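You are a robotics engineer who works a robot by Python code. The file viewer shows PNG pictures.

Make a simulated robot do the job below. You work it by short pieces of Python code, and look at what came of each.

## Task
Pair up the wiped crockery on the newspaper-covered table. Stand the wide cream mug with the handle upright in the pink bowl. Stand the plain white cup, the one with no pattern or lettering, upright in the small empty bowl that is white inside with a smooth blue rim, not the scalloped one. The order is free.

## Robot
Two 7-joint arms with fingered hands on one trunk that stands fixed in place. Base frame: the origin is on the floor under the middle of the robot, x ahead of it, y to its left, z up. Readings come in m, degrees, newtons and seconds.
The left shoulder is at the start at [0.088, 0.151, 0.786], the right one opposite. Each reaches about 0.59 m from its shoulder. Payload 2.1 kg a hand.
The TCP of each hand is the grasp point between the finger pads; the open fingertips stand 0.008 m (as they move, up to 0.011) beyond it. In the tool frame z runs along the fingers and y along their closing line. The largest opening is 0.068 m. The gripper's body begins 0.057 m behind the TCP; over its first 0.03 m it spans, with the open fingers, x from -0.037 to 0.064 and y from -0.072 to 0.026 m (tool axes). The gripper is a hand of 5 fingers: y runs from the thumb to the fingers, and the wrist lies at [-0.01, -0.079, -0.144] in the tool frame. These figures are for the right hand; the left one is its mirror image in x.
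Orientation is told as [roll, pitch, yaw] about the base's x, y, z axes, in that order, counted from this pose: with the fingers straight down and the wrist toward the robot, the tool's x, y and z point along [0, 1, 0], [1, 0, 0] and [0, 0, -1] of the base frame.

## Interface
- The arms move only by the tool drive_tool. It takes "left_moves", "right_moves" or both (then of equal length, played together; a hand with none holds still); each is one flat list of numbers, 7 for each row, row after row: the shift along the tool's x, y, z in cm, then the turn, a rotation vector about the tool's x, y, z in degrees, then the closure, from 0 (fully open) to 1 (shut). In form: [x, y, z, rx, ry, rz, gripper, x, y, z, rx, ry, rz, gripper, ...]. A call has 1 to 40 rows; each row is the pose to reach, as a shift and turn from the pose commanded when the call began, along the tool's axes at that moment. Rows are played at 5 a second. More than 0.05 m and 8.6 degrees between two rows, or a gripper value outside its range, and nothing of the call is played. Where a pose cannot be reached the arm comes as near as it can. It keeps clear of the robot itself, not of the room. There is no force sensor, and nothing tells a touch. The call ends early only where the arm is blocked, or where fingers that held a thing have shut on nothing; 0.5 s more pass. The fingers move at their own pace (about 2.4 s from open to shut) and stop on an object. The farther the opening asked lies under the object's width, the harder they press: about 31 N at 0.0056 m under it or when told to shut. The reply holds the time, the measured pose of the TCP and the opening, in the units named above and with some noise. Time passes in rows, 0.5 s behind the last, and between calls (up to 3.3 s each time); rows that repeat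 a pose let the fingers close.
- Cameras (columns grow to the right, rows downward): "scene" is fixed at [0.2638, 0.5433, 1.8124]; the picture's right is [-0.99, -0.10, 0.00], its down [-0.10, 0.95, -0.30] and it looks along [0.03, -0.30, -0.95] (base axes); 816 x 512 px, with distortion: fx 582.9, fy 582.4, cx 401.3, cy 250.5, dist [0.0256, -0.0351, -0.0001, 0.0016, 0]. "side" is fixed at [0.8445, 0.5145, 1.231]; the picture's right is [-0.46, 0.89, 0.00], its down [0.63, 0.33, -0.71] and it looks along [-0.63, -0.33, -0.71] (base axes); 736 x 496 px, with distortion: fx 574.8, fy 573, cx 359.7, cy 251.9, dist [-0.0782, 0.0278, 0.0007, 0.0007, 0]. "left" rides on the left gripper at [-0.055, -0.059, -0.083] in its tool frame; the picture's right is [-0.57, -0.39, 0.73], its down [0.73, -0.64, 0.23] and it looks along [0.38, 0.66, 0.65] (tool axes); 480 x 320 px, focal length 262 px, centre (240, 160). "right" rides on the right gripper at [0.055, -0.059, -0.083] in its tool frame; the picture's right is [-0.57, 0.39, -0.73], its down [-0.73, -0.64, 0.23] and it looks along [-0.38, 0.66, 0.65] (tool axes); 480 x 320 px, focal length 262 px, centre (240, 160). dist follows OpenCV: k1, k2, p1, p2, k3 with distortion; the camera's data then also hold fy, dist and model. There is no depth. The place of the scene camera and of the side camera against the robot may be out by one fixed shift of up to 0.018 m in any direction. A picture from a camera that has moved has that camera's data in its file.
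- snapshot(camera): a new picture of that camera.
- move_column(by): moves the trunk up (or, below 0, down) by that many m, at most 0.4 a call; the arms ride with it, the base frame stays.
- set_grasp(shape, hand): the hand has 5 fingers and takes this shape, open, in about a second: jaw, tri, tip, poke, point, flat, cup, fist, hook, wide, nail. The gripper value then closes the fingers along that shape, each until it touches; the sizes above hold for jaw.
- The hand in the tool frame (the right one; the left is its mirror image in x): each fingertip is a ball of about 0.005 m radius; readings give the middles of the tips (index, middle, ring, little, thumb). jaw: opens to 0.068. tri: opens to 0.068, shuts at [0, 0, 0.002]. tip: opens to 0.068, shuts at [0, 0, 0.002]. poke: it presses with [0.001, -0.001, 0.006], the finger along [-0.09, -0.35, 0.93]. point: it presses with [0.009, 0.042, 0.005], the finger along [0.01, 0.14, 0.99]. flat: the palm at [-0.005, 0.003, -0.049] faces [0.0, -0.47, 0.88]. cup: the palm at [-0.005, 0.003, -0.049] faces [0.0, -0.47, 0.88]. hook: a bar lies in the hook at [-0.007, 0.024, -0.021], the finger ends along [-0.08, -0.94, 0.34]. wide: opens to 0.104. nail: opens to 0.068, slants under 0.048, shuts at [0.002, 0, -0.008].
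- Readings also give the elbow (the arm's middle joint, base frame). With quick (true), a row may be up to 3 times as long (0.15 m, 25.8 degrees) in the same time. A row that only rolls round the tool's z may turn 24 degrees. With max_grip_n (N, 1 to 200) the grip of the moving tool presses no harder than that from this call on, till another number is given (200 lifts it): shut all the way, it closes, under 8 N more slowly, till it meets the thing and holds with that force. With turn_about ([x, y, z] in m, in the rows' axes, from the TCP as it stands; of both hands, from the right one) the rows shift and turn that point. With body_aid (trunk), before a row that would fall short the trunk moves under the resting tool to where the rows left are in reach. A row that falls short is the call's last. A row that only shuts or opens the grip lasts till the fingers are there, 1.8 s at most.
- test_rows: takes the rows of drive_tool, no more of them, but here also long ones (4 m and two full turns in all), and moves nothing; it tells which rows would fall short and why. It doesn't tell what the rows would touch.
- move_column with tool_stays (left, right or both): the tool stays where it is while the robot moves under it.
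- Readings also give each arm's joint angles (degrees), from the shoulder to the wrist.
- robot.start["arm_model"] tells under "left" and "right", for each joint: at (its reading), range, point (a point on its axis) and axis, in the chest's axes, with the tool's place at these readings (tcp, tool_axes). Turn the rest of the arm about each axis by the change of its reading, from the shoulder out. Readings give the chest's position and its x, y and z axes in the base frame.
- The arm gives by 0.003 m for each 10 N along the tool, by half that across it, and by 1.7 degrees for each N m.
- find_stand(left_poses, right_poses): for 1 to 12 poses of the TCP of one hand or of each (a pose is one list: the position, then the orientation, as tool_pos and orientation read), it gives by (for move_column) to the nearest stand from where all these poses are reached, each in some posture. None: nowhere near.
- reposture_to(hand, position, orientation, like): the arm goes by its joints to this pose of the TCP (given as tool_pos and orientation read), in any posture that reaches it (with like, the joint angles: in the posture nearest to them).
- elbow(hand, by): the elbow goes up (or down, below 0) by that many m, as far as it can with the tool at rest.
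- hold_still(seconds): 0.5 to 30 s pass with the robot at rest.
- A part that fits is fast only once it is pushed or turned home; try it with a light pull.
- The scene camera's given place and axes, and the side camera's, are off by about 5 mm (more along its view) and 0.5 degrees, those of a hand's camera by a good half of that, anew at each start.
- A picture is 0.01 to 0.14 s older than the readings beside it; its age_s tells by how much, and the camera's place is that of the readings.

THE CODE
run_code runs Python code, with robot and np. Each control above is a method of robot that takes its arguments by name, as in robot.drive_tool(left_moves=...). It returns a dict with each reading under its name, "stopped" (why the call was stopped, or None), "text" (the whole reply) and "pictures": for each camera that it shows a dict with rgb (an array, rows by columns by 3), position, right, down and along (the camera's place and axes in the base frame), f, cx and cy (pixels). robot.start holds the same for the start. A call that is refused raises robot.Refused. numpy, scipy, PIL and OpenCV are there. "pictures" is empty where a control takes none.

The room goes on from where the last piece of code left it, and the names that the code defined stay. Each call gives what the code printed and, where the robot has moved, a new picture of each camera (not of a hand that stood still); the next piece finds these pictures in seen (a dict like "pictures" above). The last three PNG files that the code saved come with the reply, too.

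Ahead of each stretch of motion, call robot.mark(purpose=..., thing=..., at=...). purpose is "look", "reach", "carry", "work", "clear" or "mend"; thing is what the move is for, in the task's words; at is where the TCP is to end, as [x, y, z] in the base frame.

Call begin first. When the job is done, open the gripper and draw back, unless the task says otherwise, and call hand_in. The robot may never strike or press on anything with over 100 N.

Request:
begin()

```text
The code runs in /workdir/runs/start0.
t: 0.0
left_tool_pos: [0.2394, 0.3389, 0.7781]
left_orientation: [0.1, 0.1, 0.0]
left_finger_gap: 0.0678
left_shape: jaw
left_fingertips: [[-0.004, 0.0385, 0.0021], [0.0073, 0.0386, 0.0034], [0.0179, 0.0387, -0.0004], [0.0275, 0.0365, -0.0122], [0.0002, -0.0393, 0.0013]]
left_joint angles: [-39.2, 68.2, 110.7, 121.9, 100.4, -103.5, 11.5]
left_elbow: [0.0335, 0.3604, 0.7626]
right_tool_pos: [0.3391, -0.2147, 0.791]
right_orientation: [0.0, 0.0, 0.0]
right_finger_gap: 0.0678
right_shape: jaw
right_fingertips: [[0.0043, 0.0377, 0.0026], [-0.0069, 0.0399, 0.0027], [-0.0178, 0.0388, 0.0], [-0.0281, 0.0372, -0.012], [-0.0002, -0.0397, 0.0007]]
right_joint angles: [114.0, 74.5, -51.2, 125.9, -91.3, 101.6, -131.5]
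right_elbow: [0.1614, -0.3586, 0.809]
trunk travel left (down, up): [-0.031, 0.872]
chest position: [0.0709, -0.0006, 0.7944]
chest axes: [[0.951, 0.0003, -0.3092], [-0.0004, 1.0, -0.0002], [0.3092, 0.0003, 0.951]]
at 0 s; pictures: scene, right, left, side
```

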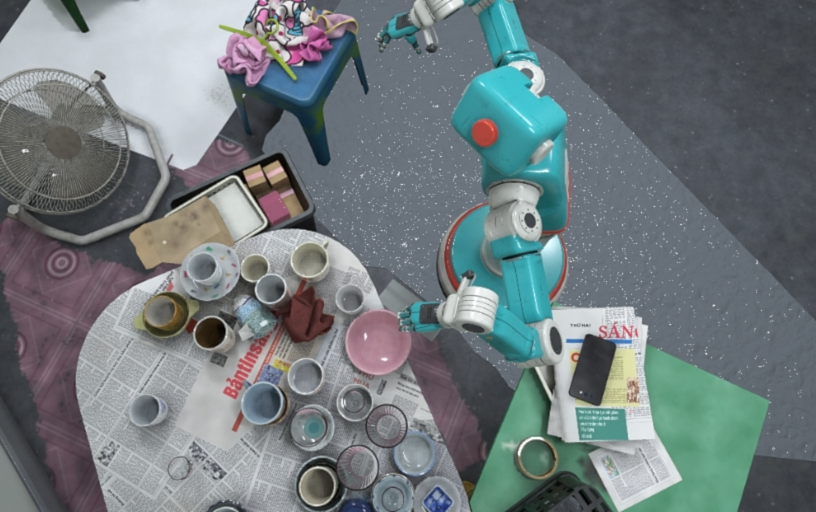

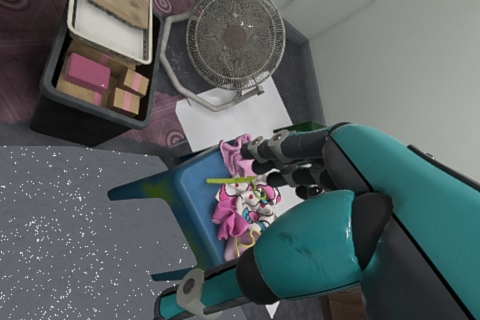

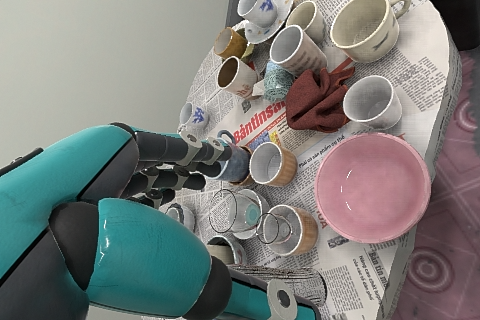

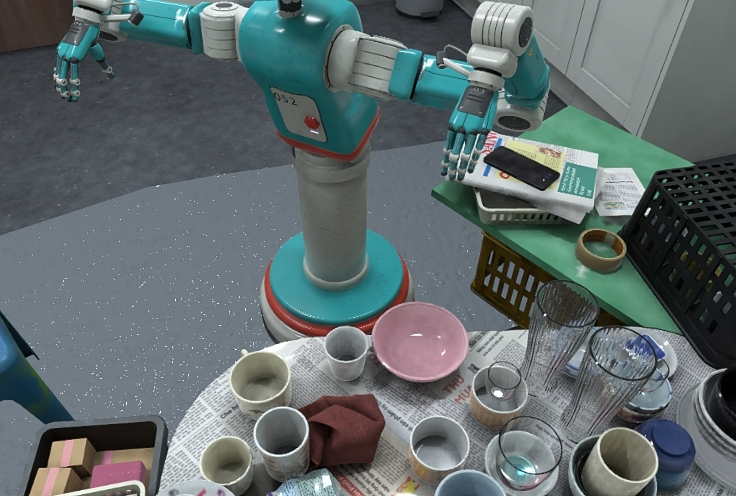

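```python
from PIL import Image
import cv2
P=robot.start['pictures']
for k,v in P.items():
    print(k,{a:(b if a!='rgb' else b.shape) for a,b in v.items()})
print({k:v for k,v in robot.start.items() if k not in('pictures','text')})
def crop(p,box,s,name):
    im=Image.fromarray(p['rgb'].astype(np.uint8)).crop(box)
    im=im.resize((im.width*s,im.height*s),Image.LANCZOS); im.save(name)
crop(P['scene'],(220,220,480,512),4,'a.png')
crop(P['side'],(180,260,480,496),4,'b.png')
crop(P['side'],(440,260,736,496),4,'c.png')
```

```text
scene {'position': array([0.2638, 0.5433, 1.8124]), 'right': array([-0.9947, -0.1027,  0.    ]), 'down': array([-0.0979,  0.9483, -0.302 ]), 'along': array([ 0.031 , -0.3004, -0.9533]), 'f': 582.9, 'cx': 401.3, 'cy': 250.5, 'fy': 582.4, 'dist': array([ 0.0256, -0.0351, -0.0001,  0.0016,  0.    ]), 'model': 'radial', 'age_s': 0.053, 'rgb': (512, 816, 3)}
right {'position': array([ 0.2816, -0.1597,  0.8739]), 'right': array([ 0.3871, -0.567 ,  0.727 ]), 'down': array([-0.6406, -0.7326, -0.2303]), 'along': array([ 0.6632, -0.3766, -0.6468]), 'f': 262.0, 'cx': 240.0, 'cy': 160.0, 'age_s': 0.027, 'rgb': (320, 480, 3)}
left {'position': array([0.1804, 0.2819, 0.8617]), 'right': array([-0.3868, -0.5654, -0.7285]), 'down': array([-0.6403,  0.7332, -0.229 ]), 'along': array([ 0.6636,  0.3779, -0.6456]), 'f': 262.0, 'cx': 240.0, 'cy': 160.0, 'age_s': 0.024, 'rgb': (320, 480, 3)}
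side {'position': array([0.8445, 0.5145, 1.231 ]), 'right': array([-0.4625,  0.8866,  0.    ]), 'down': array([ 0.6282,  0.3277, -0.7057]), 'along': array([-0.6257, -0.3264, -0.7085]), 'f': 574.8, 'cx': 359.7, 'cy': 251.9, 'fy': 573.0, 'dist': array([-0.0782,  0.0278,  0.0007,  0.0007,  0.    ]), 'model': 'radial', 'age_s': 0.064, 'rgb': (496, 736, 3)}
{'stopped': None, 't': 0.0, 'left_tool_pos': [0.2394, 0.3389, 0.7781], 'left_orientation': [0.1, 0.1, 0.0], 'left_finger_gap': 0.0678, 'left_shape': 'jaw', 'left_fingertips': [[-0.004, 0.0385, 0.0021], [0.0073, 0.0386, 0.0034], [0.0179, 0.0387, -0.0004], [0.0275, 0.0365, -0.0122], [0.0002, -0.0393, 0.0013]], 'left_joint angles': [-39.2, 68.2, 110.7, 121.9, 100.4, -103.5, 11.5], 'left_elbow': [0.0335, 0.3604, 0.7626], 'right_tool_pos': [0.3391, -0.2147, 0.791], 'right_orientation': [0.0, 0.0, 0.0], 'right_finger_gap': 0.0678, 'right_shape': 'jaw', 'right_fingertips': [[0.0043, 0.0377, 0.0026], [-0.0069, 0.0399, 0.0027], [-0.0178, 0.0388, 0.0], [-0.0281, 0.0372, -0.012], [-0.0002, -0.0397, 0.0007]], 'right_joint angles': [114.0, 74.5, -51.2, 125.9, -91.3, 101.6, -131.5], 'right_elbow': [0.1614, -0.3586, 0.809], 'trunk travel left (down, up)': [-0.031, 0.872], 'chest position': [0.0709, -0.0006, 0.7944], 'chest axes': [[0.951, 0.0003, -0.3092], [-0.0004, 1.0, -0.0002], [0.3092, 0.0003, 0.951]], 'arm_model': {'left': {'at': [-39.16, 68.18, 110.74, 121.89, 100.38, -103.49, 11.53], 'range': [[-66.0, 170.0], [-23.0, 147.0], [-147.0, 147.0], [2.0, 144.0], [-164.0, 164.0], [-115.0, 115.0], [-172.0, 172.0]], 'point': [[0.019, 0.0915, -0.002], [0.019, 0.1507, -0.002], [0.0037, 0.2115, -0.0209], [-0.0253, 0.3622, -0.0422], [-0.0038, 0.3743, 0.0226], [0.0448, 0.3475, 0.1479], [0.0899, 0.3476, 0.1164]], 'axis': [[0.0001, -1.0, -0.0002],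 [0.7767, 0.0002, -0.6299], [0.2342, -0.9284, 0.2885], [0.9334, 0.1318, -0.3337], [-0.3545, 0.1954, -0.9144], [-0.1138, -0.9797, -0.1653], [-0.8198, -0.0014, 0.5726]], 'slides': [False, False, False, False, False, False, False], 'tcp': [0.1647, 0.3378, 0.0357], 'tool_axes': [[-0.0006, 1.0, 0.0015], [0.9507, 0.0001, 0.3101], [0.3101, 0.0016, -0.9507]]}, 'right': {'at': [114.02, 74.53, -51.24, 125.85, -91.31, 101.65, -131.46], 'range': [[-66.0, 170.0], [-23.0, 147.0], [-147.0, 147.0], [2.0, 144.0], [-164.0, 164.0], [-115.0, 115.0], [-172.0, 172.0]], 'point': [[0.019, -0.0919, -0.002], [0.019, -0.151, -0.0021], [0.035, -0.2142, 0.0051], [0.0831, -0.3562, 0.044], [0.1078, -0.3257, 0.1011], [0.136, -0.2252, 0.19], [0.1811, -0.2252, 0.1585]], 'axis': [[0.0001, -1.0, -0.0002], [0.4088, 0.0002, -0.9126], [0.2435, -0.9638, 0.1089], [-0.8694, -0.1672, 0.465], [0.2058, 0.733, 0.6484], [-0.4292, 0.663, -0.6133], [0.8198, 0.001, -0.5727]], 'slides': [False, False, False, False, False, False, False], 'tcp': [0.2559, -0.2151, 0.0778], 'tool_axes': [[0.0, 1.0, 0.0016], [0.9507, -0.0005, 0.31], [0.31, 0.0016, -0.9507]]}}}
at 0 s; pictures: a.png, b.png, c.png
```

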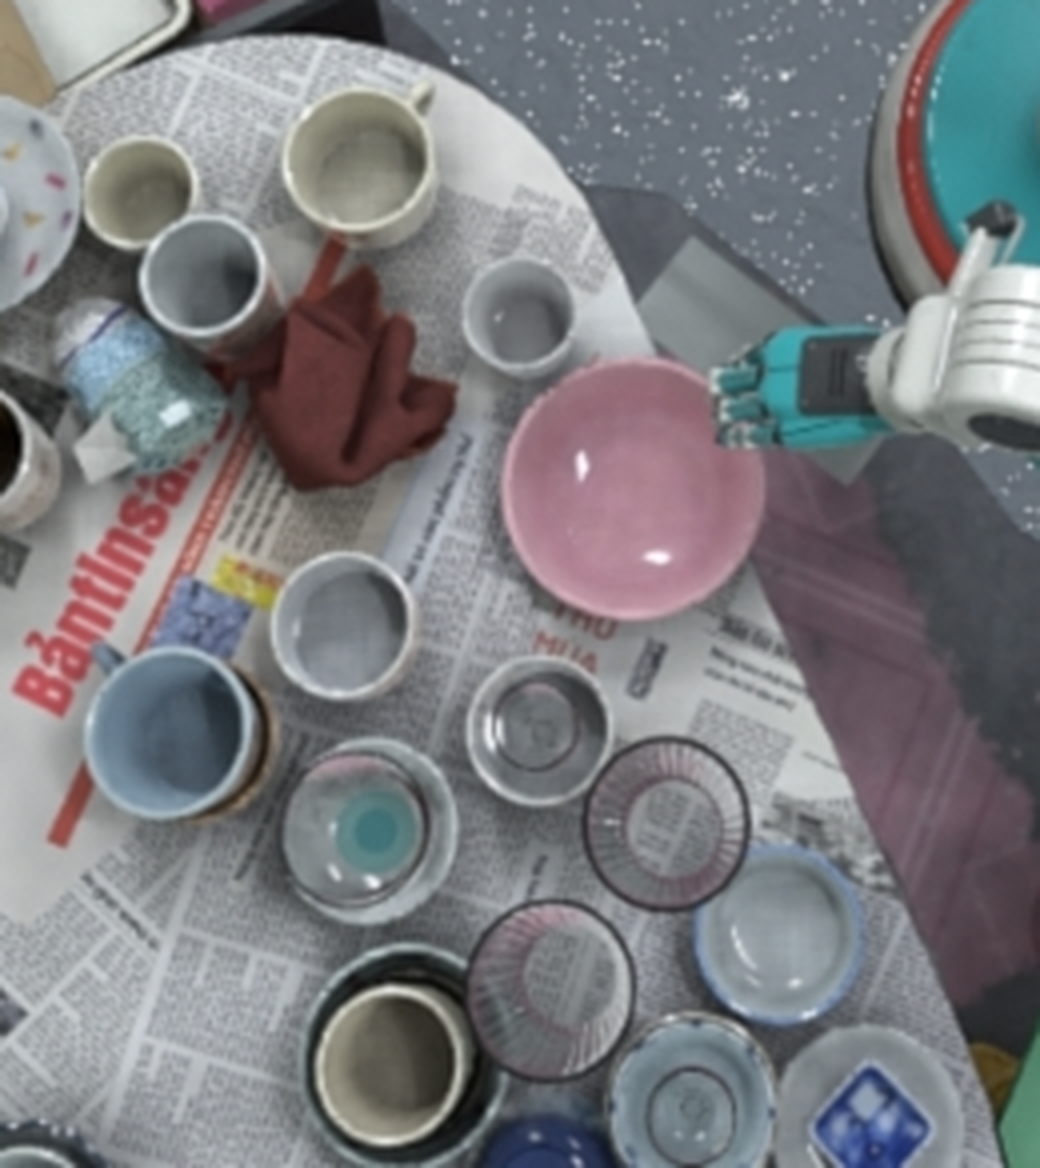

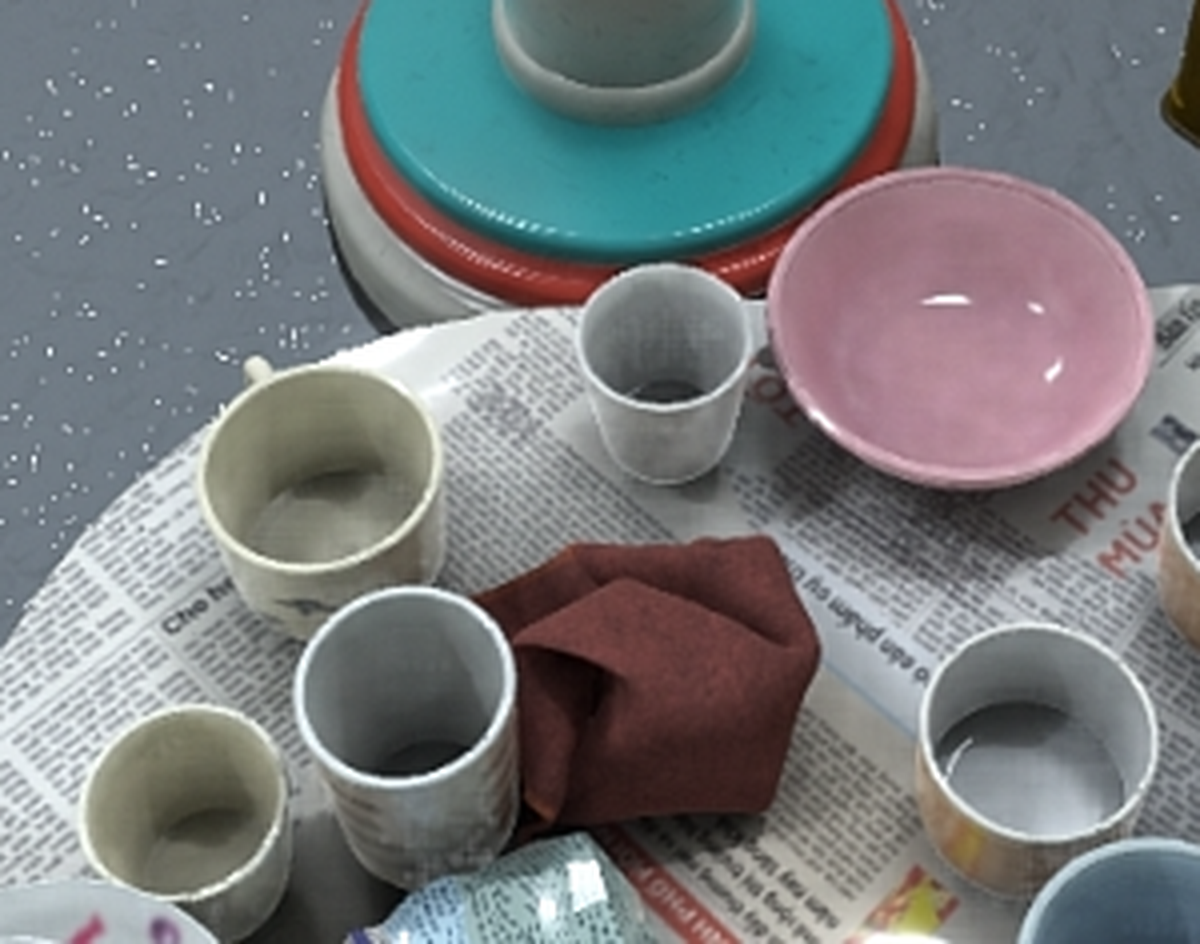

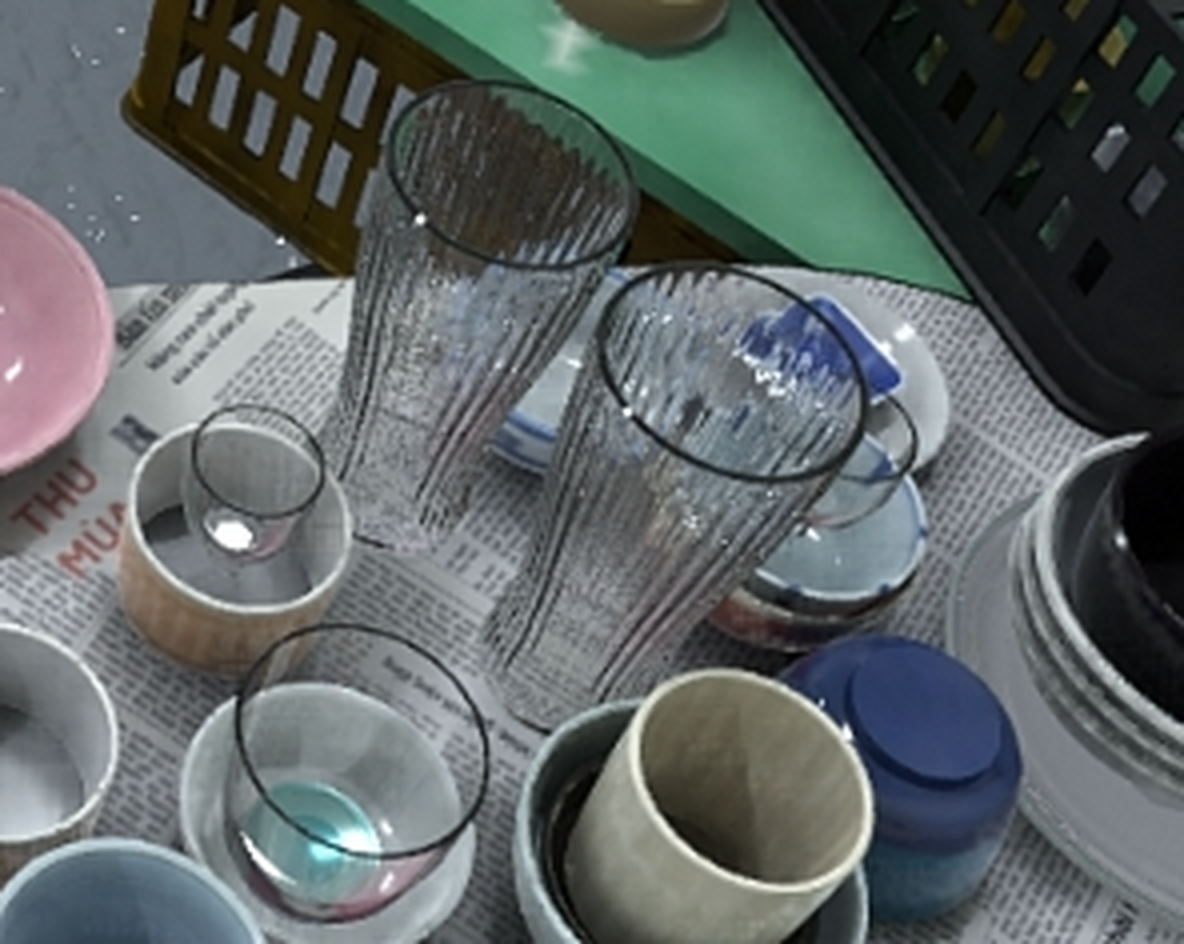

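```python
crop(P['scene'],(70,230,300,512),4,'a.png')
crop(P['left'],(170,0,480,320),4,'b.png')
crop(P['scene'],(320,380,480,512),7,'c.png')
```

```text
at 0 s; pictures: a.png, b.png, c.png
```

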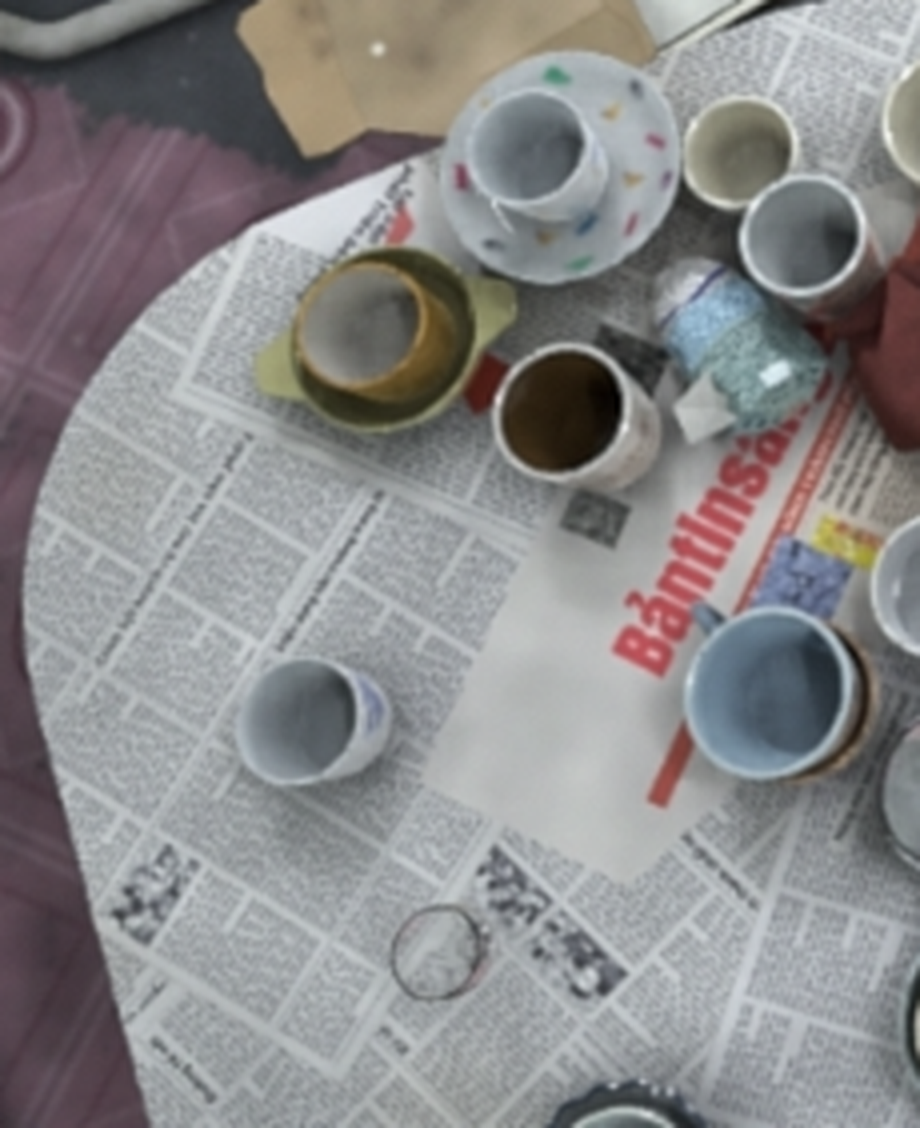

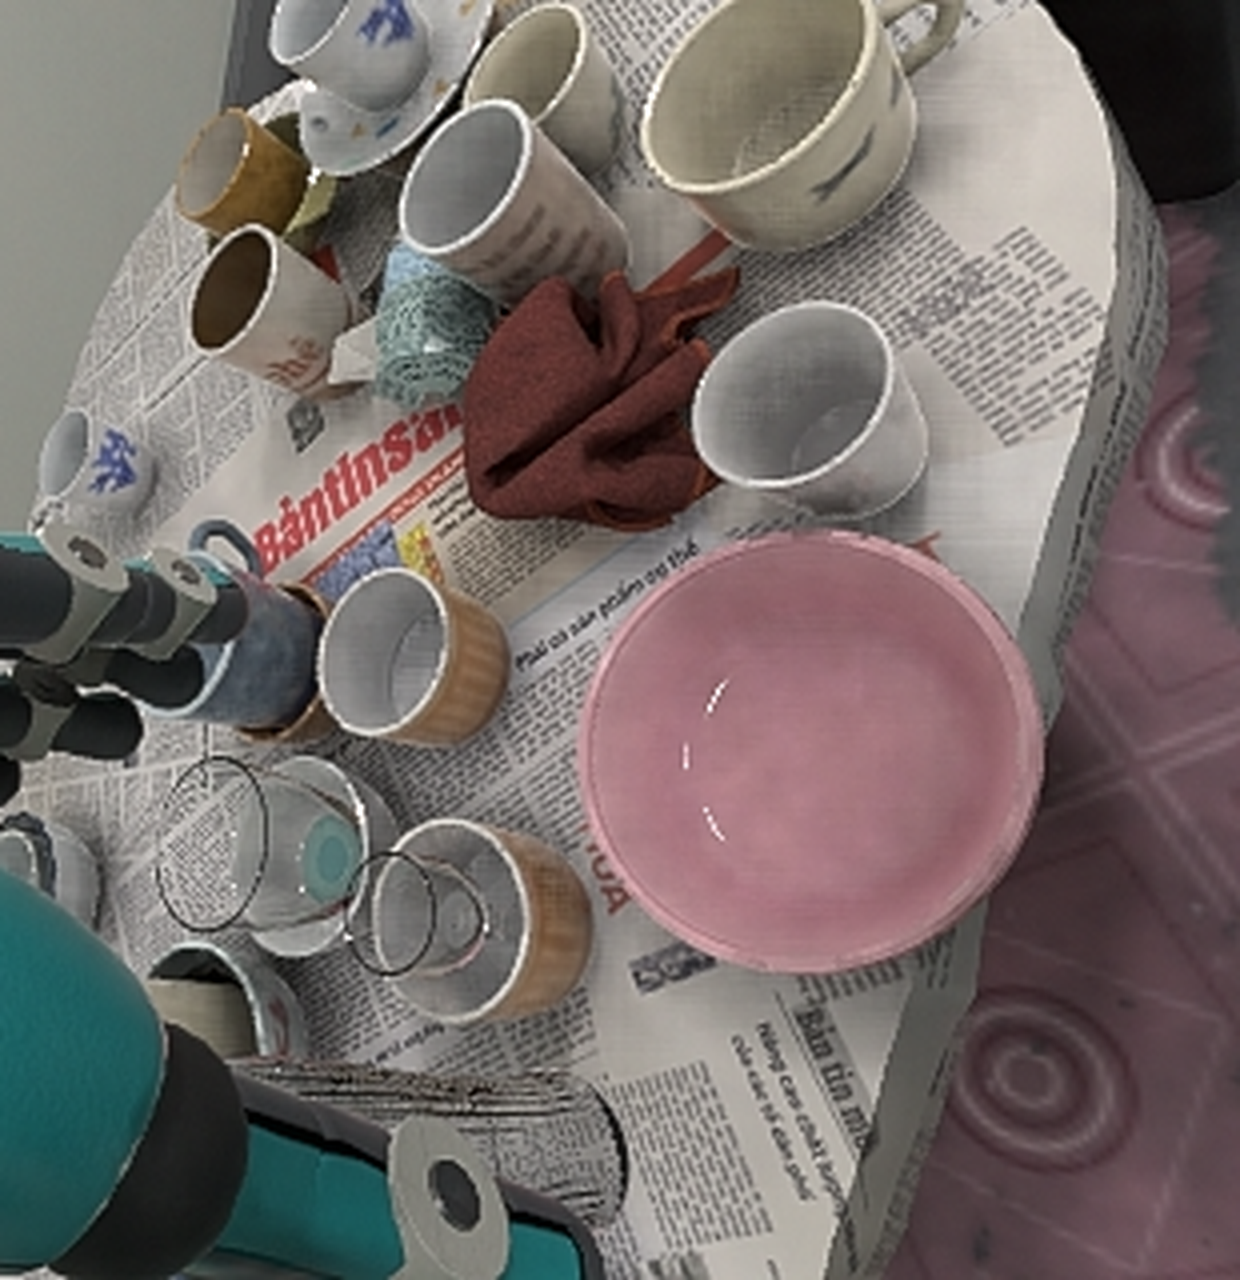

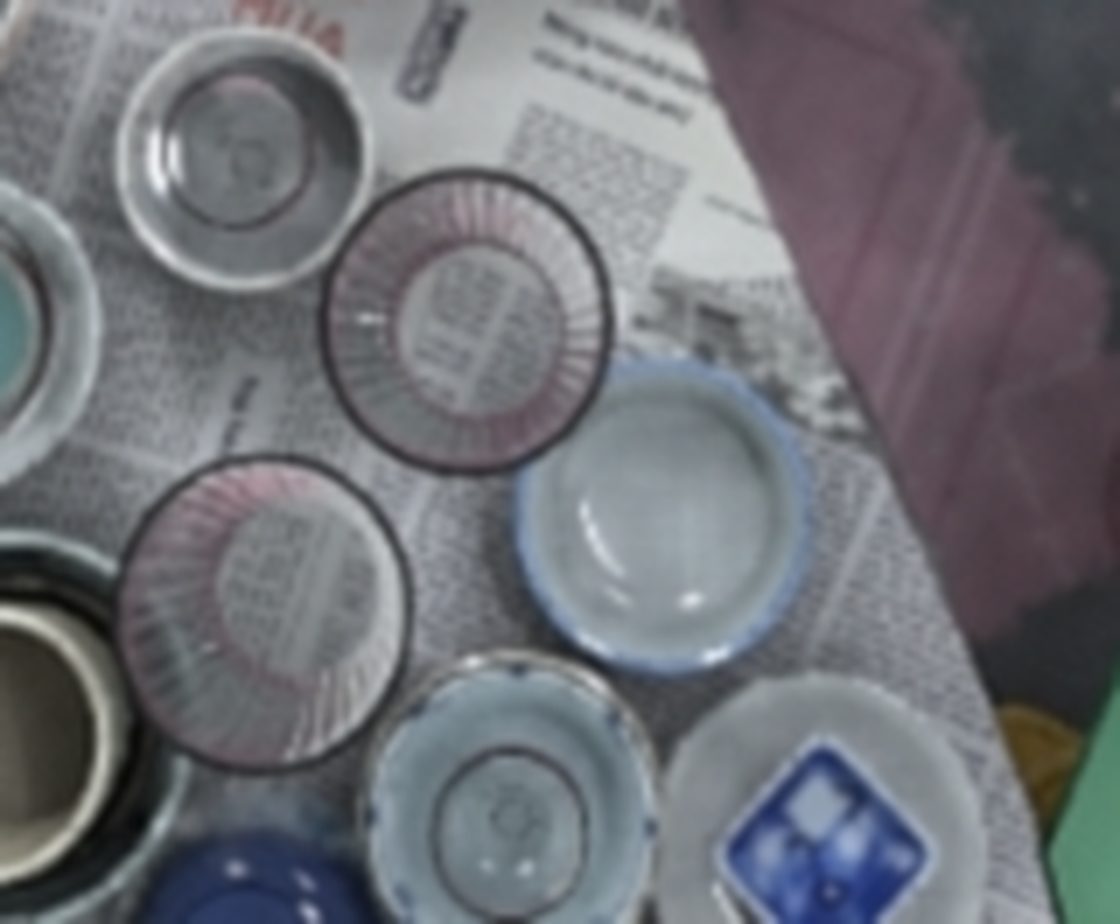

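```python
from scipy.optimize import least_squares
from scipy.spatial.transform import Rotation as Rot
def camR(p): return np.array([p['right'],p['down'],p['along']])
def proj(p,X):
    X=np.atleast_2d(X); c=(X-p['position'])@camR(p).T
    x=c[:,0]/c[:,2]; y=c[:,1]/c[:,2]
    if 'dist' in p:
        k1,k2,p1,p2,k3=p['dist']; r2=x*x+y*y; g=1+k1*r2+k2*r2**2+k3*r2**3
        x,y=x*g+2*p1*x*y+p2*(r2+2*x*x), y*g+p1*(r2+2*y*y)+2*p2*x*y
    return np.c_[p['f']*x+p['cx'],p.get('fy',p['f'])*y+p['cy']]
def ray(p,uv):
    uv=np.atleast_2d(np.array(uv,float))
    K=np.array([[p['f'],0,p['cx']],[0,p.get('fy',p['f']),p['cy']],[0,0,1]])
    n=cv2.undistortPoints(uv.reshape(-1,1,2),K,np.array(p.get('dist',np.zeros(5)),float)).reshape(-1,2)
    d=np.c_[n,np.ones(len(n))]@camR(p)
    return d/np.linalg.norm(d,axis=1,keepdims=True)
def onz(p,uv,z):
    d=ray(p,uv); t=(z-p['position'][2])/d[:,2]
    return p['position']+d*t[:,None]
def tri(obs):
    A=np.zeros((3,3));b=np.zeros(3)
    for p,uv in obs:
        d=ray(p,uv)[0];M=np.eye(3)-np.outer(d,d);A+=M;b+=M@p['position']
    X=np.linalg.solve(A,b)
    return X,[np.round(proj(p,X)[0]-uv,1) for p,uv in obs]
def cc(pts,o,s): return (np.array(pts,float)+0.5)/s-0.5+np.array(o)
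S=lambda pts: cc(pts,(220,220),4)
D=lambda pts: cc(pts,(180,260),4)
D2=lambda pts: cc(pts,(440,260),4)
L=lambda pts: cc(pts,(170,0),4)
np.set_printoptions(precision=4,suppress=True,linewidth=160)
for n,s,d,l in [('mug',S([358,160]),D([320,468]),L([760,75])),('cup',S([519,316]),D([665,336]),L([795,395])),('pink',S([633,488]),D([960,326]),L([812,752])),('g1',S([667,823]),D2([513,173]),None),('g2',S([551,990]),D2([733,372]),None),('ram1',S([342,625]),D([1038,733]),L([383,652])),('ram2',S([540,730]),D2([240,518]),L([452,920]))]:
    print(n,tri([(P['scene'],s),(P['side'],d)]))
    if l is not None: print('   ',tri([(P['scene'],s),(P['side'],d),(P['left'],l)]))
r=robot.snapshot(camera='scene'); print(r.keys(), r['t'])
```

```text
mug (array([0.5139, 0.1823, 0.5305]), [array([-0. , -0.3]), array([0.4, 0.1])])
    (array([0.5122, 0.177 , 0.5228]), [array([ 1.6, -1.4]), array([-1.3,  0.7]), array([-2.9,  2.7])])
cup (array([0.4095, 0.265 , 0.5354]), [array([-0. , -0.2]), array([0.3, 0.1])])
    (array([0.4058, 0.2601, 0.5241]), [array([ 2.3, -1. ]), array([-1.3,  1.5]), array([-3.6,  1.1])])
pink (array([0.3362, 0.3519, 0.5086]), [array([0. , 0.6]), array([-0.9, -0.4])])
    (array([0.3289, 0.3468, 0.4905]), [array([ 3.8, -0.1]), array([-2.8,  1.9]), array([-5.3, -0.6])])
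g1 (array([0.2941, 0.5315, 0.6559]), [array([-0.3,  1.8]), array([-2.4, -1. ])])
g2 (array([0.34  , 0.6112, 0.6536]), [array([-0.5,  2. ]), array([-2.9, -1.2])])
ram1 (array([0.4846, 0.4436, 0.5202]), [array([-0.1,  0.6]), array([-0.9, -0.4])])
    (array([0.483 , 0.4429, 0.5134]), [array([1.2, 0.6]), array([-1.4,  0.7]), array([-0.8, -0.4])])
ram2 (array([0.3704, 0.4884, 0.522 ]), [array([-0.1,  1. ]), array([-1.4, -0.7])])
    (array([0.3665, 0.4876, 0.5117]), [array([2. , 1.1]), array([-2.3,  0.9]), array([-1.7, -1.1])])
Traceback (most recent call last):
  File "code3", line 36, in <module>
    r=robot.snapshot(camera='scene'); print(r.keys(), r['t'])
                                                      ~^^^^^
KeyError: 't'
at 0 s; pictures: none, as the robot has not moved
```

```python
def avg(cam,n=8):
    ps=[robot.snapshot(camera=cam)['pictures'][cam] for i in range(n)]
    q=dict(ps[0]); q['rgb']=np.mean([p['rgb'].astype(float) for p in ps],0)
    for k in('position','right','down','along'): q[k]=np.mean([p[k] for p in ps],0)
    return q
A0={c:avg(c) for c in('scene','side','left','right')}
def gcrop(p,box,s,name=None,pts=None,curves=None,step=10):
    im=Image.fromarray(np.clip(p['rgb'],0,255).astype(np.uint8)).crop(box)
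    im=np.array(im.resize((im.width*s,im.height*s),Image.BICUBIC))
    T=lambda q:((np.atleast_2d(q)-np.array(box[:2])+0.5)*s-0.5)
    if pts is not None:
        for q in T(pts): cv2.circle(im,tuple(int(round(v)) for v in q),3,(255,0,0),-1)
    if curves is not None:
        for c in curves:
            for q in T(c): cv2.circle(im,tuple(int(round(v)) for v in q),1,(255,255,0),-1)
    if name: Image.fromarray(im).save(name)
    return im
R0=np.array([[0,1,0],[1,0,0],[0,0,-1.]]).T
def oriR(o): return Rot.from_euler('xyz',o,degrees=True).as_matrix()@R0
def Rori(R): return Rot.from_matrix(R@R0.T).as_euler('xyz',degrees=True)
st=robot.start
tipsL=np.array(st['left_tool_pos'])+np.array(st['left_fingertips'])@oriR(st['left_orientation']).T
tipsR=np.array(st['right_tool_pos'])+np.array(st['right_fingertips'])@oriR(st['right_orientation']).T
a=gcrop(A0['side'],(425,110,505,190),8,pts=proj(A0['side'],tipsL))
b=gcrop(A0['side'],(45,30,125,110),8,pts=proj(A0['side'],tipsR))
Image.fromarray(np.hstack([a,b])).save('a.png')
a=gcrop(A0['scene'],(385,275,465,355),8,pts=proj(A0['scene'],tipsL))
b=gcrop(A0['scene'],(365,0,445,80),8,pts=proj(A0['scene'],tipsR))
Image.fromarray(np.hstack([a,b])).save('b.png')
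print(proj(A0['side'],tipsL),proj(A0['side'],tipsR),proj(A0['scene'],tipsL),proj(A0['scene'],tipsR),sep='\n')
gcrop(A0['left'],(0,0,480,320),3,'c.png',pts=proj(A0['left'],tipsL));
```

```text
[[439.845  179.1629]
 [447.9452 182.5351]
 [456.0427 182.6282]
 [464.9428 176.4582]
 [463.9348 148.5675]]
[[ 75.8617 106.6239]
 [ 69.6194 105.6829]
 [ 64.6094 102.1459]
 [ 58.0118  93.1287]
 [110.7854  81.8577]]
[[405.4053 313.6905]
 [404.7169 319.9871]
 [404.0734 325.4111]
 [404.7852 329.6974]
 [448.328  320.2954]]
[[384.4555  48.8377]
 [384.007   44.1901]
 [385.0896  38.9512]
 [386.2706  31.0056]
 [422.0353  49.6473]]
at 0 s; pictures: a.png, b.png, c.png
```

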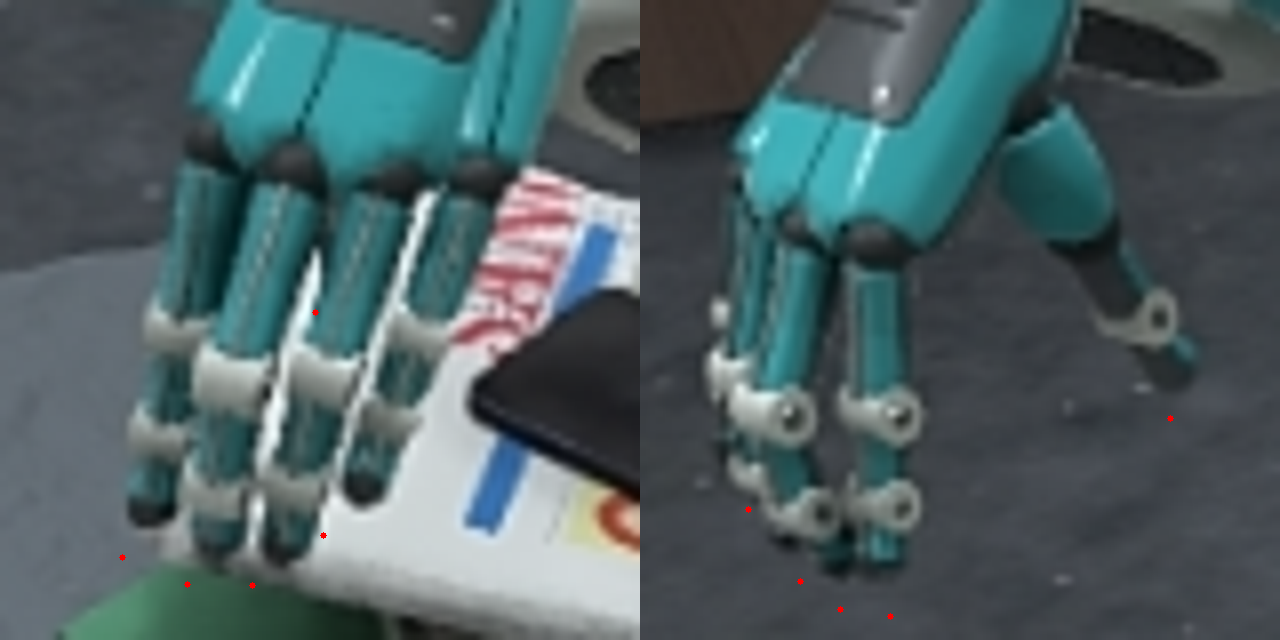

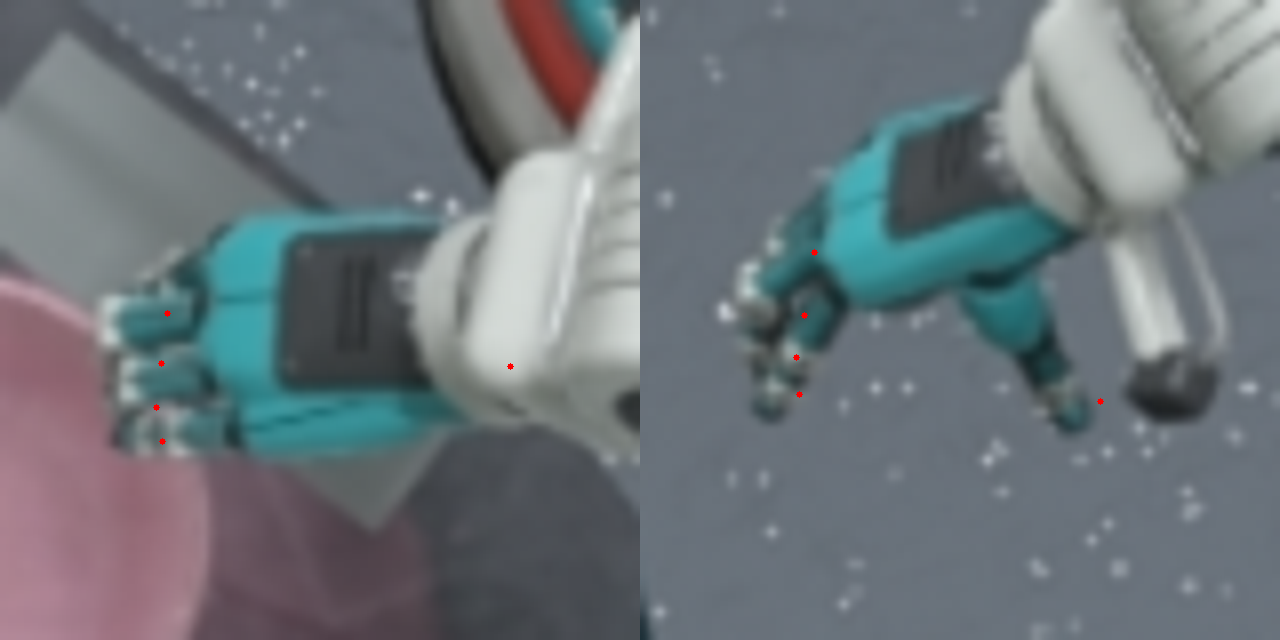

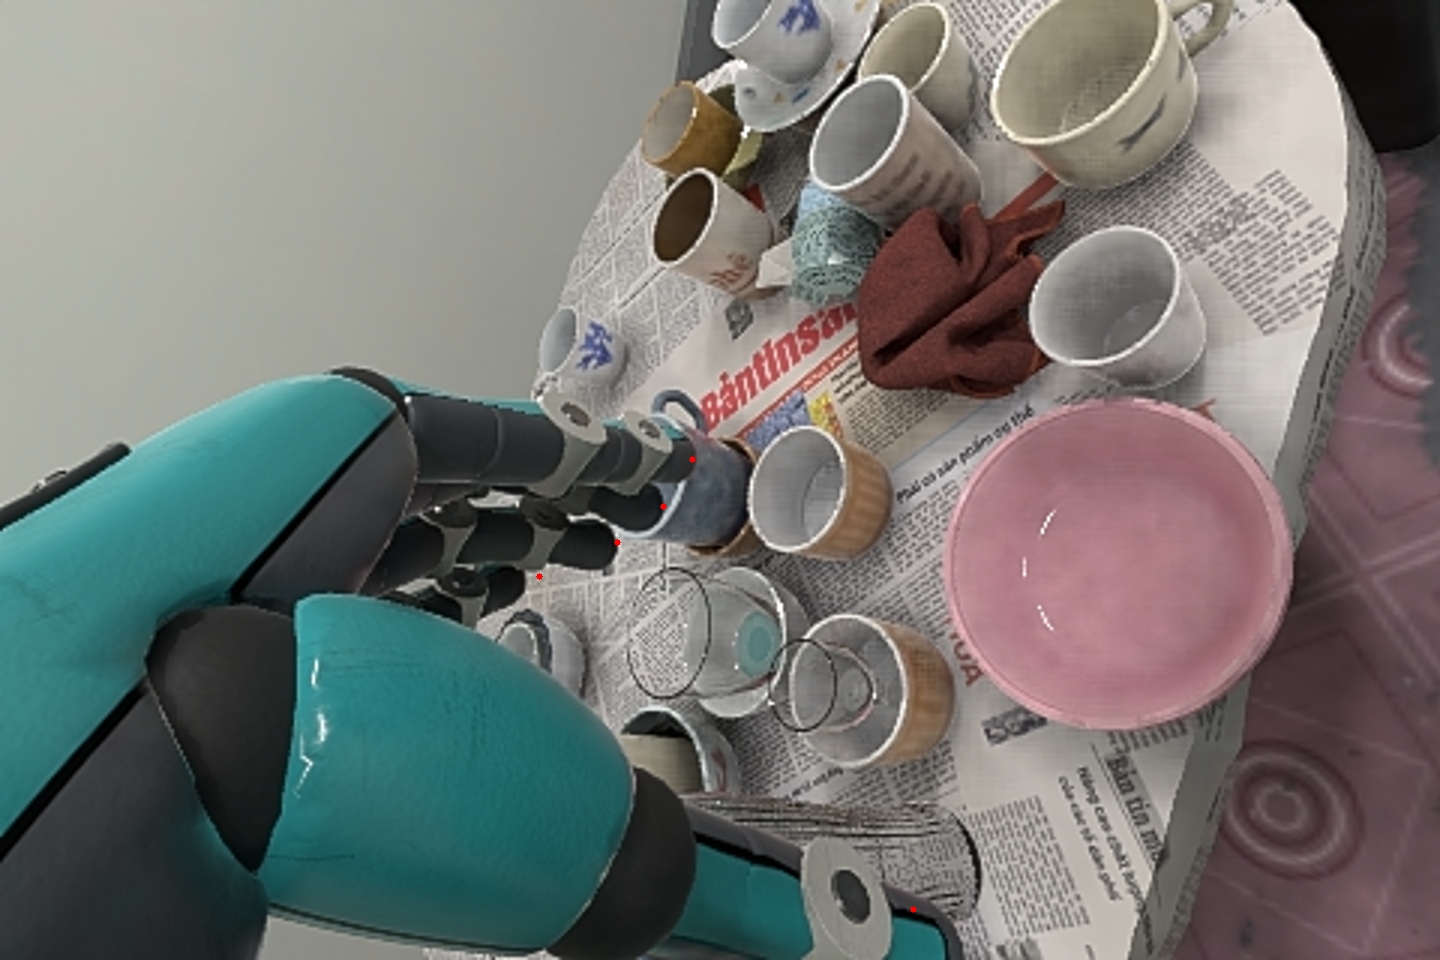

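```python
def ortho(p,z,x0=0.15,x1=0.65,y0=0.08,y1=0.70,res=0.0008):
    xs=np.arange(x1,x0,-res); ys=np.arange(y0,y1,res)
    XX,YY=np.meshgrid(xs,ys)
    uv=proj(p,np.c_[XX.ravel(),YY.ravel(),np.full(XX.size,z)]).astype(np.float32)
    return cv2.remap(np.clip(p['rgb'],0,255).astype(np.uint8),uv[:,0].reshape(XX.shape),uv[:,1].reshape(XX.shape),cv2.INTER_CUBIC)
Image.fromarray(np.hstack([ortho(A0[c],z) for c,z in(('scene',0.46),('side',0.46),('left',0.45))])).save('a.png')
gcrop(A0['scene'],(270,230,420,390),7,'b.png');
gcrop(A0['side'],(215,290,480,440),5,'c.png');
```

```text
at 0 s; pictures: a.png, b.png, c.png
```

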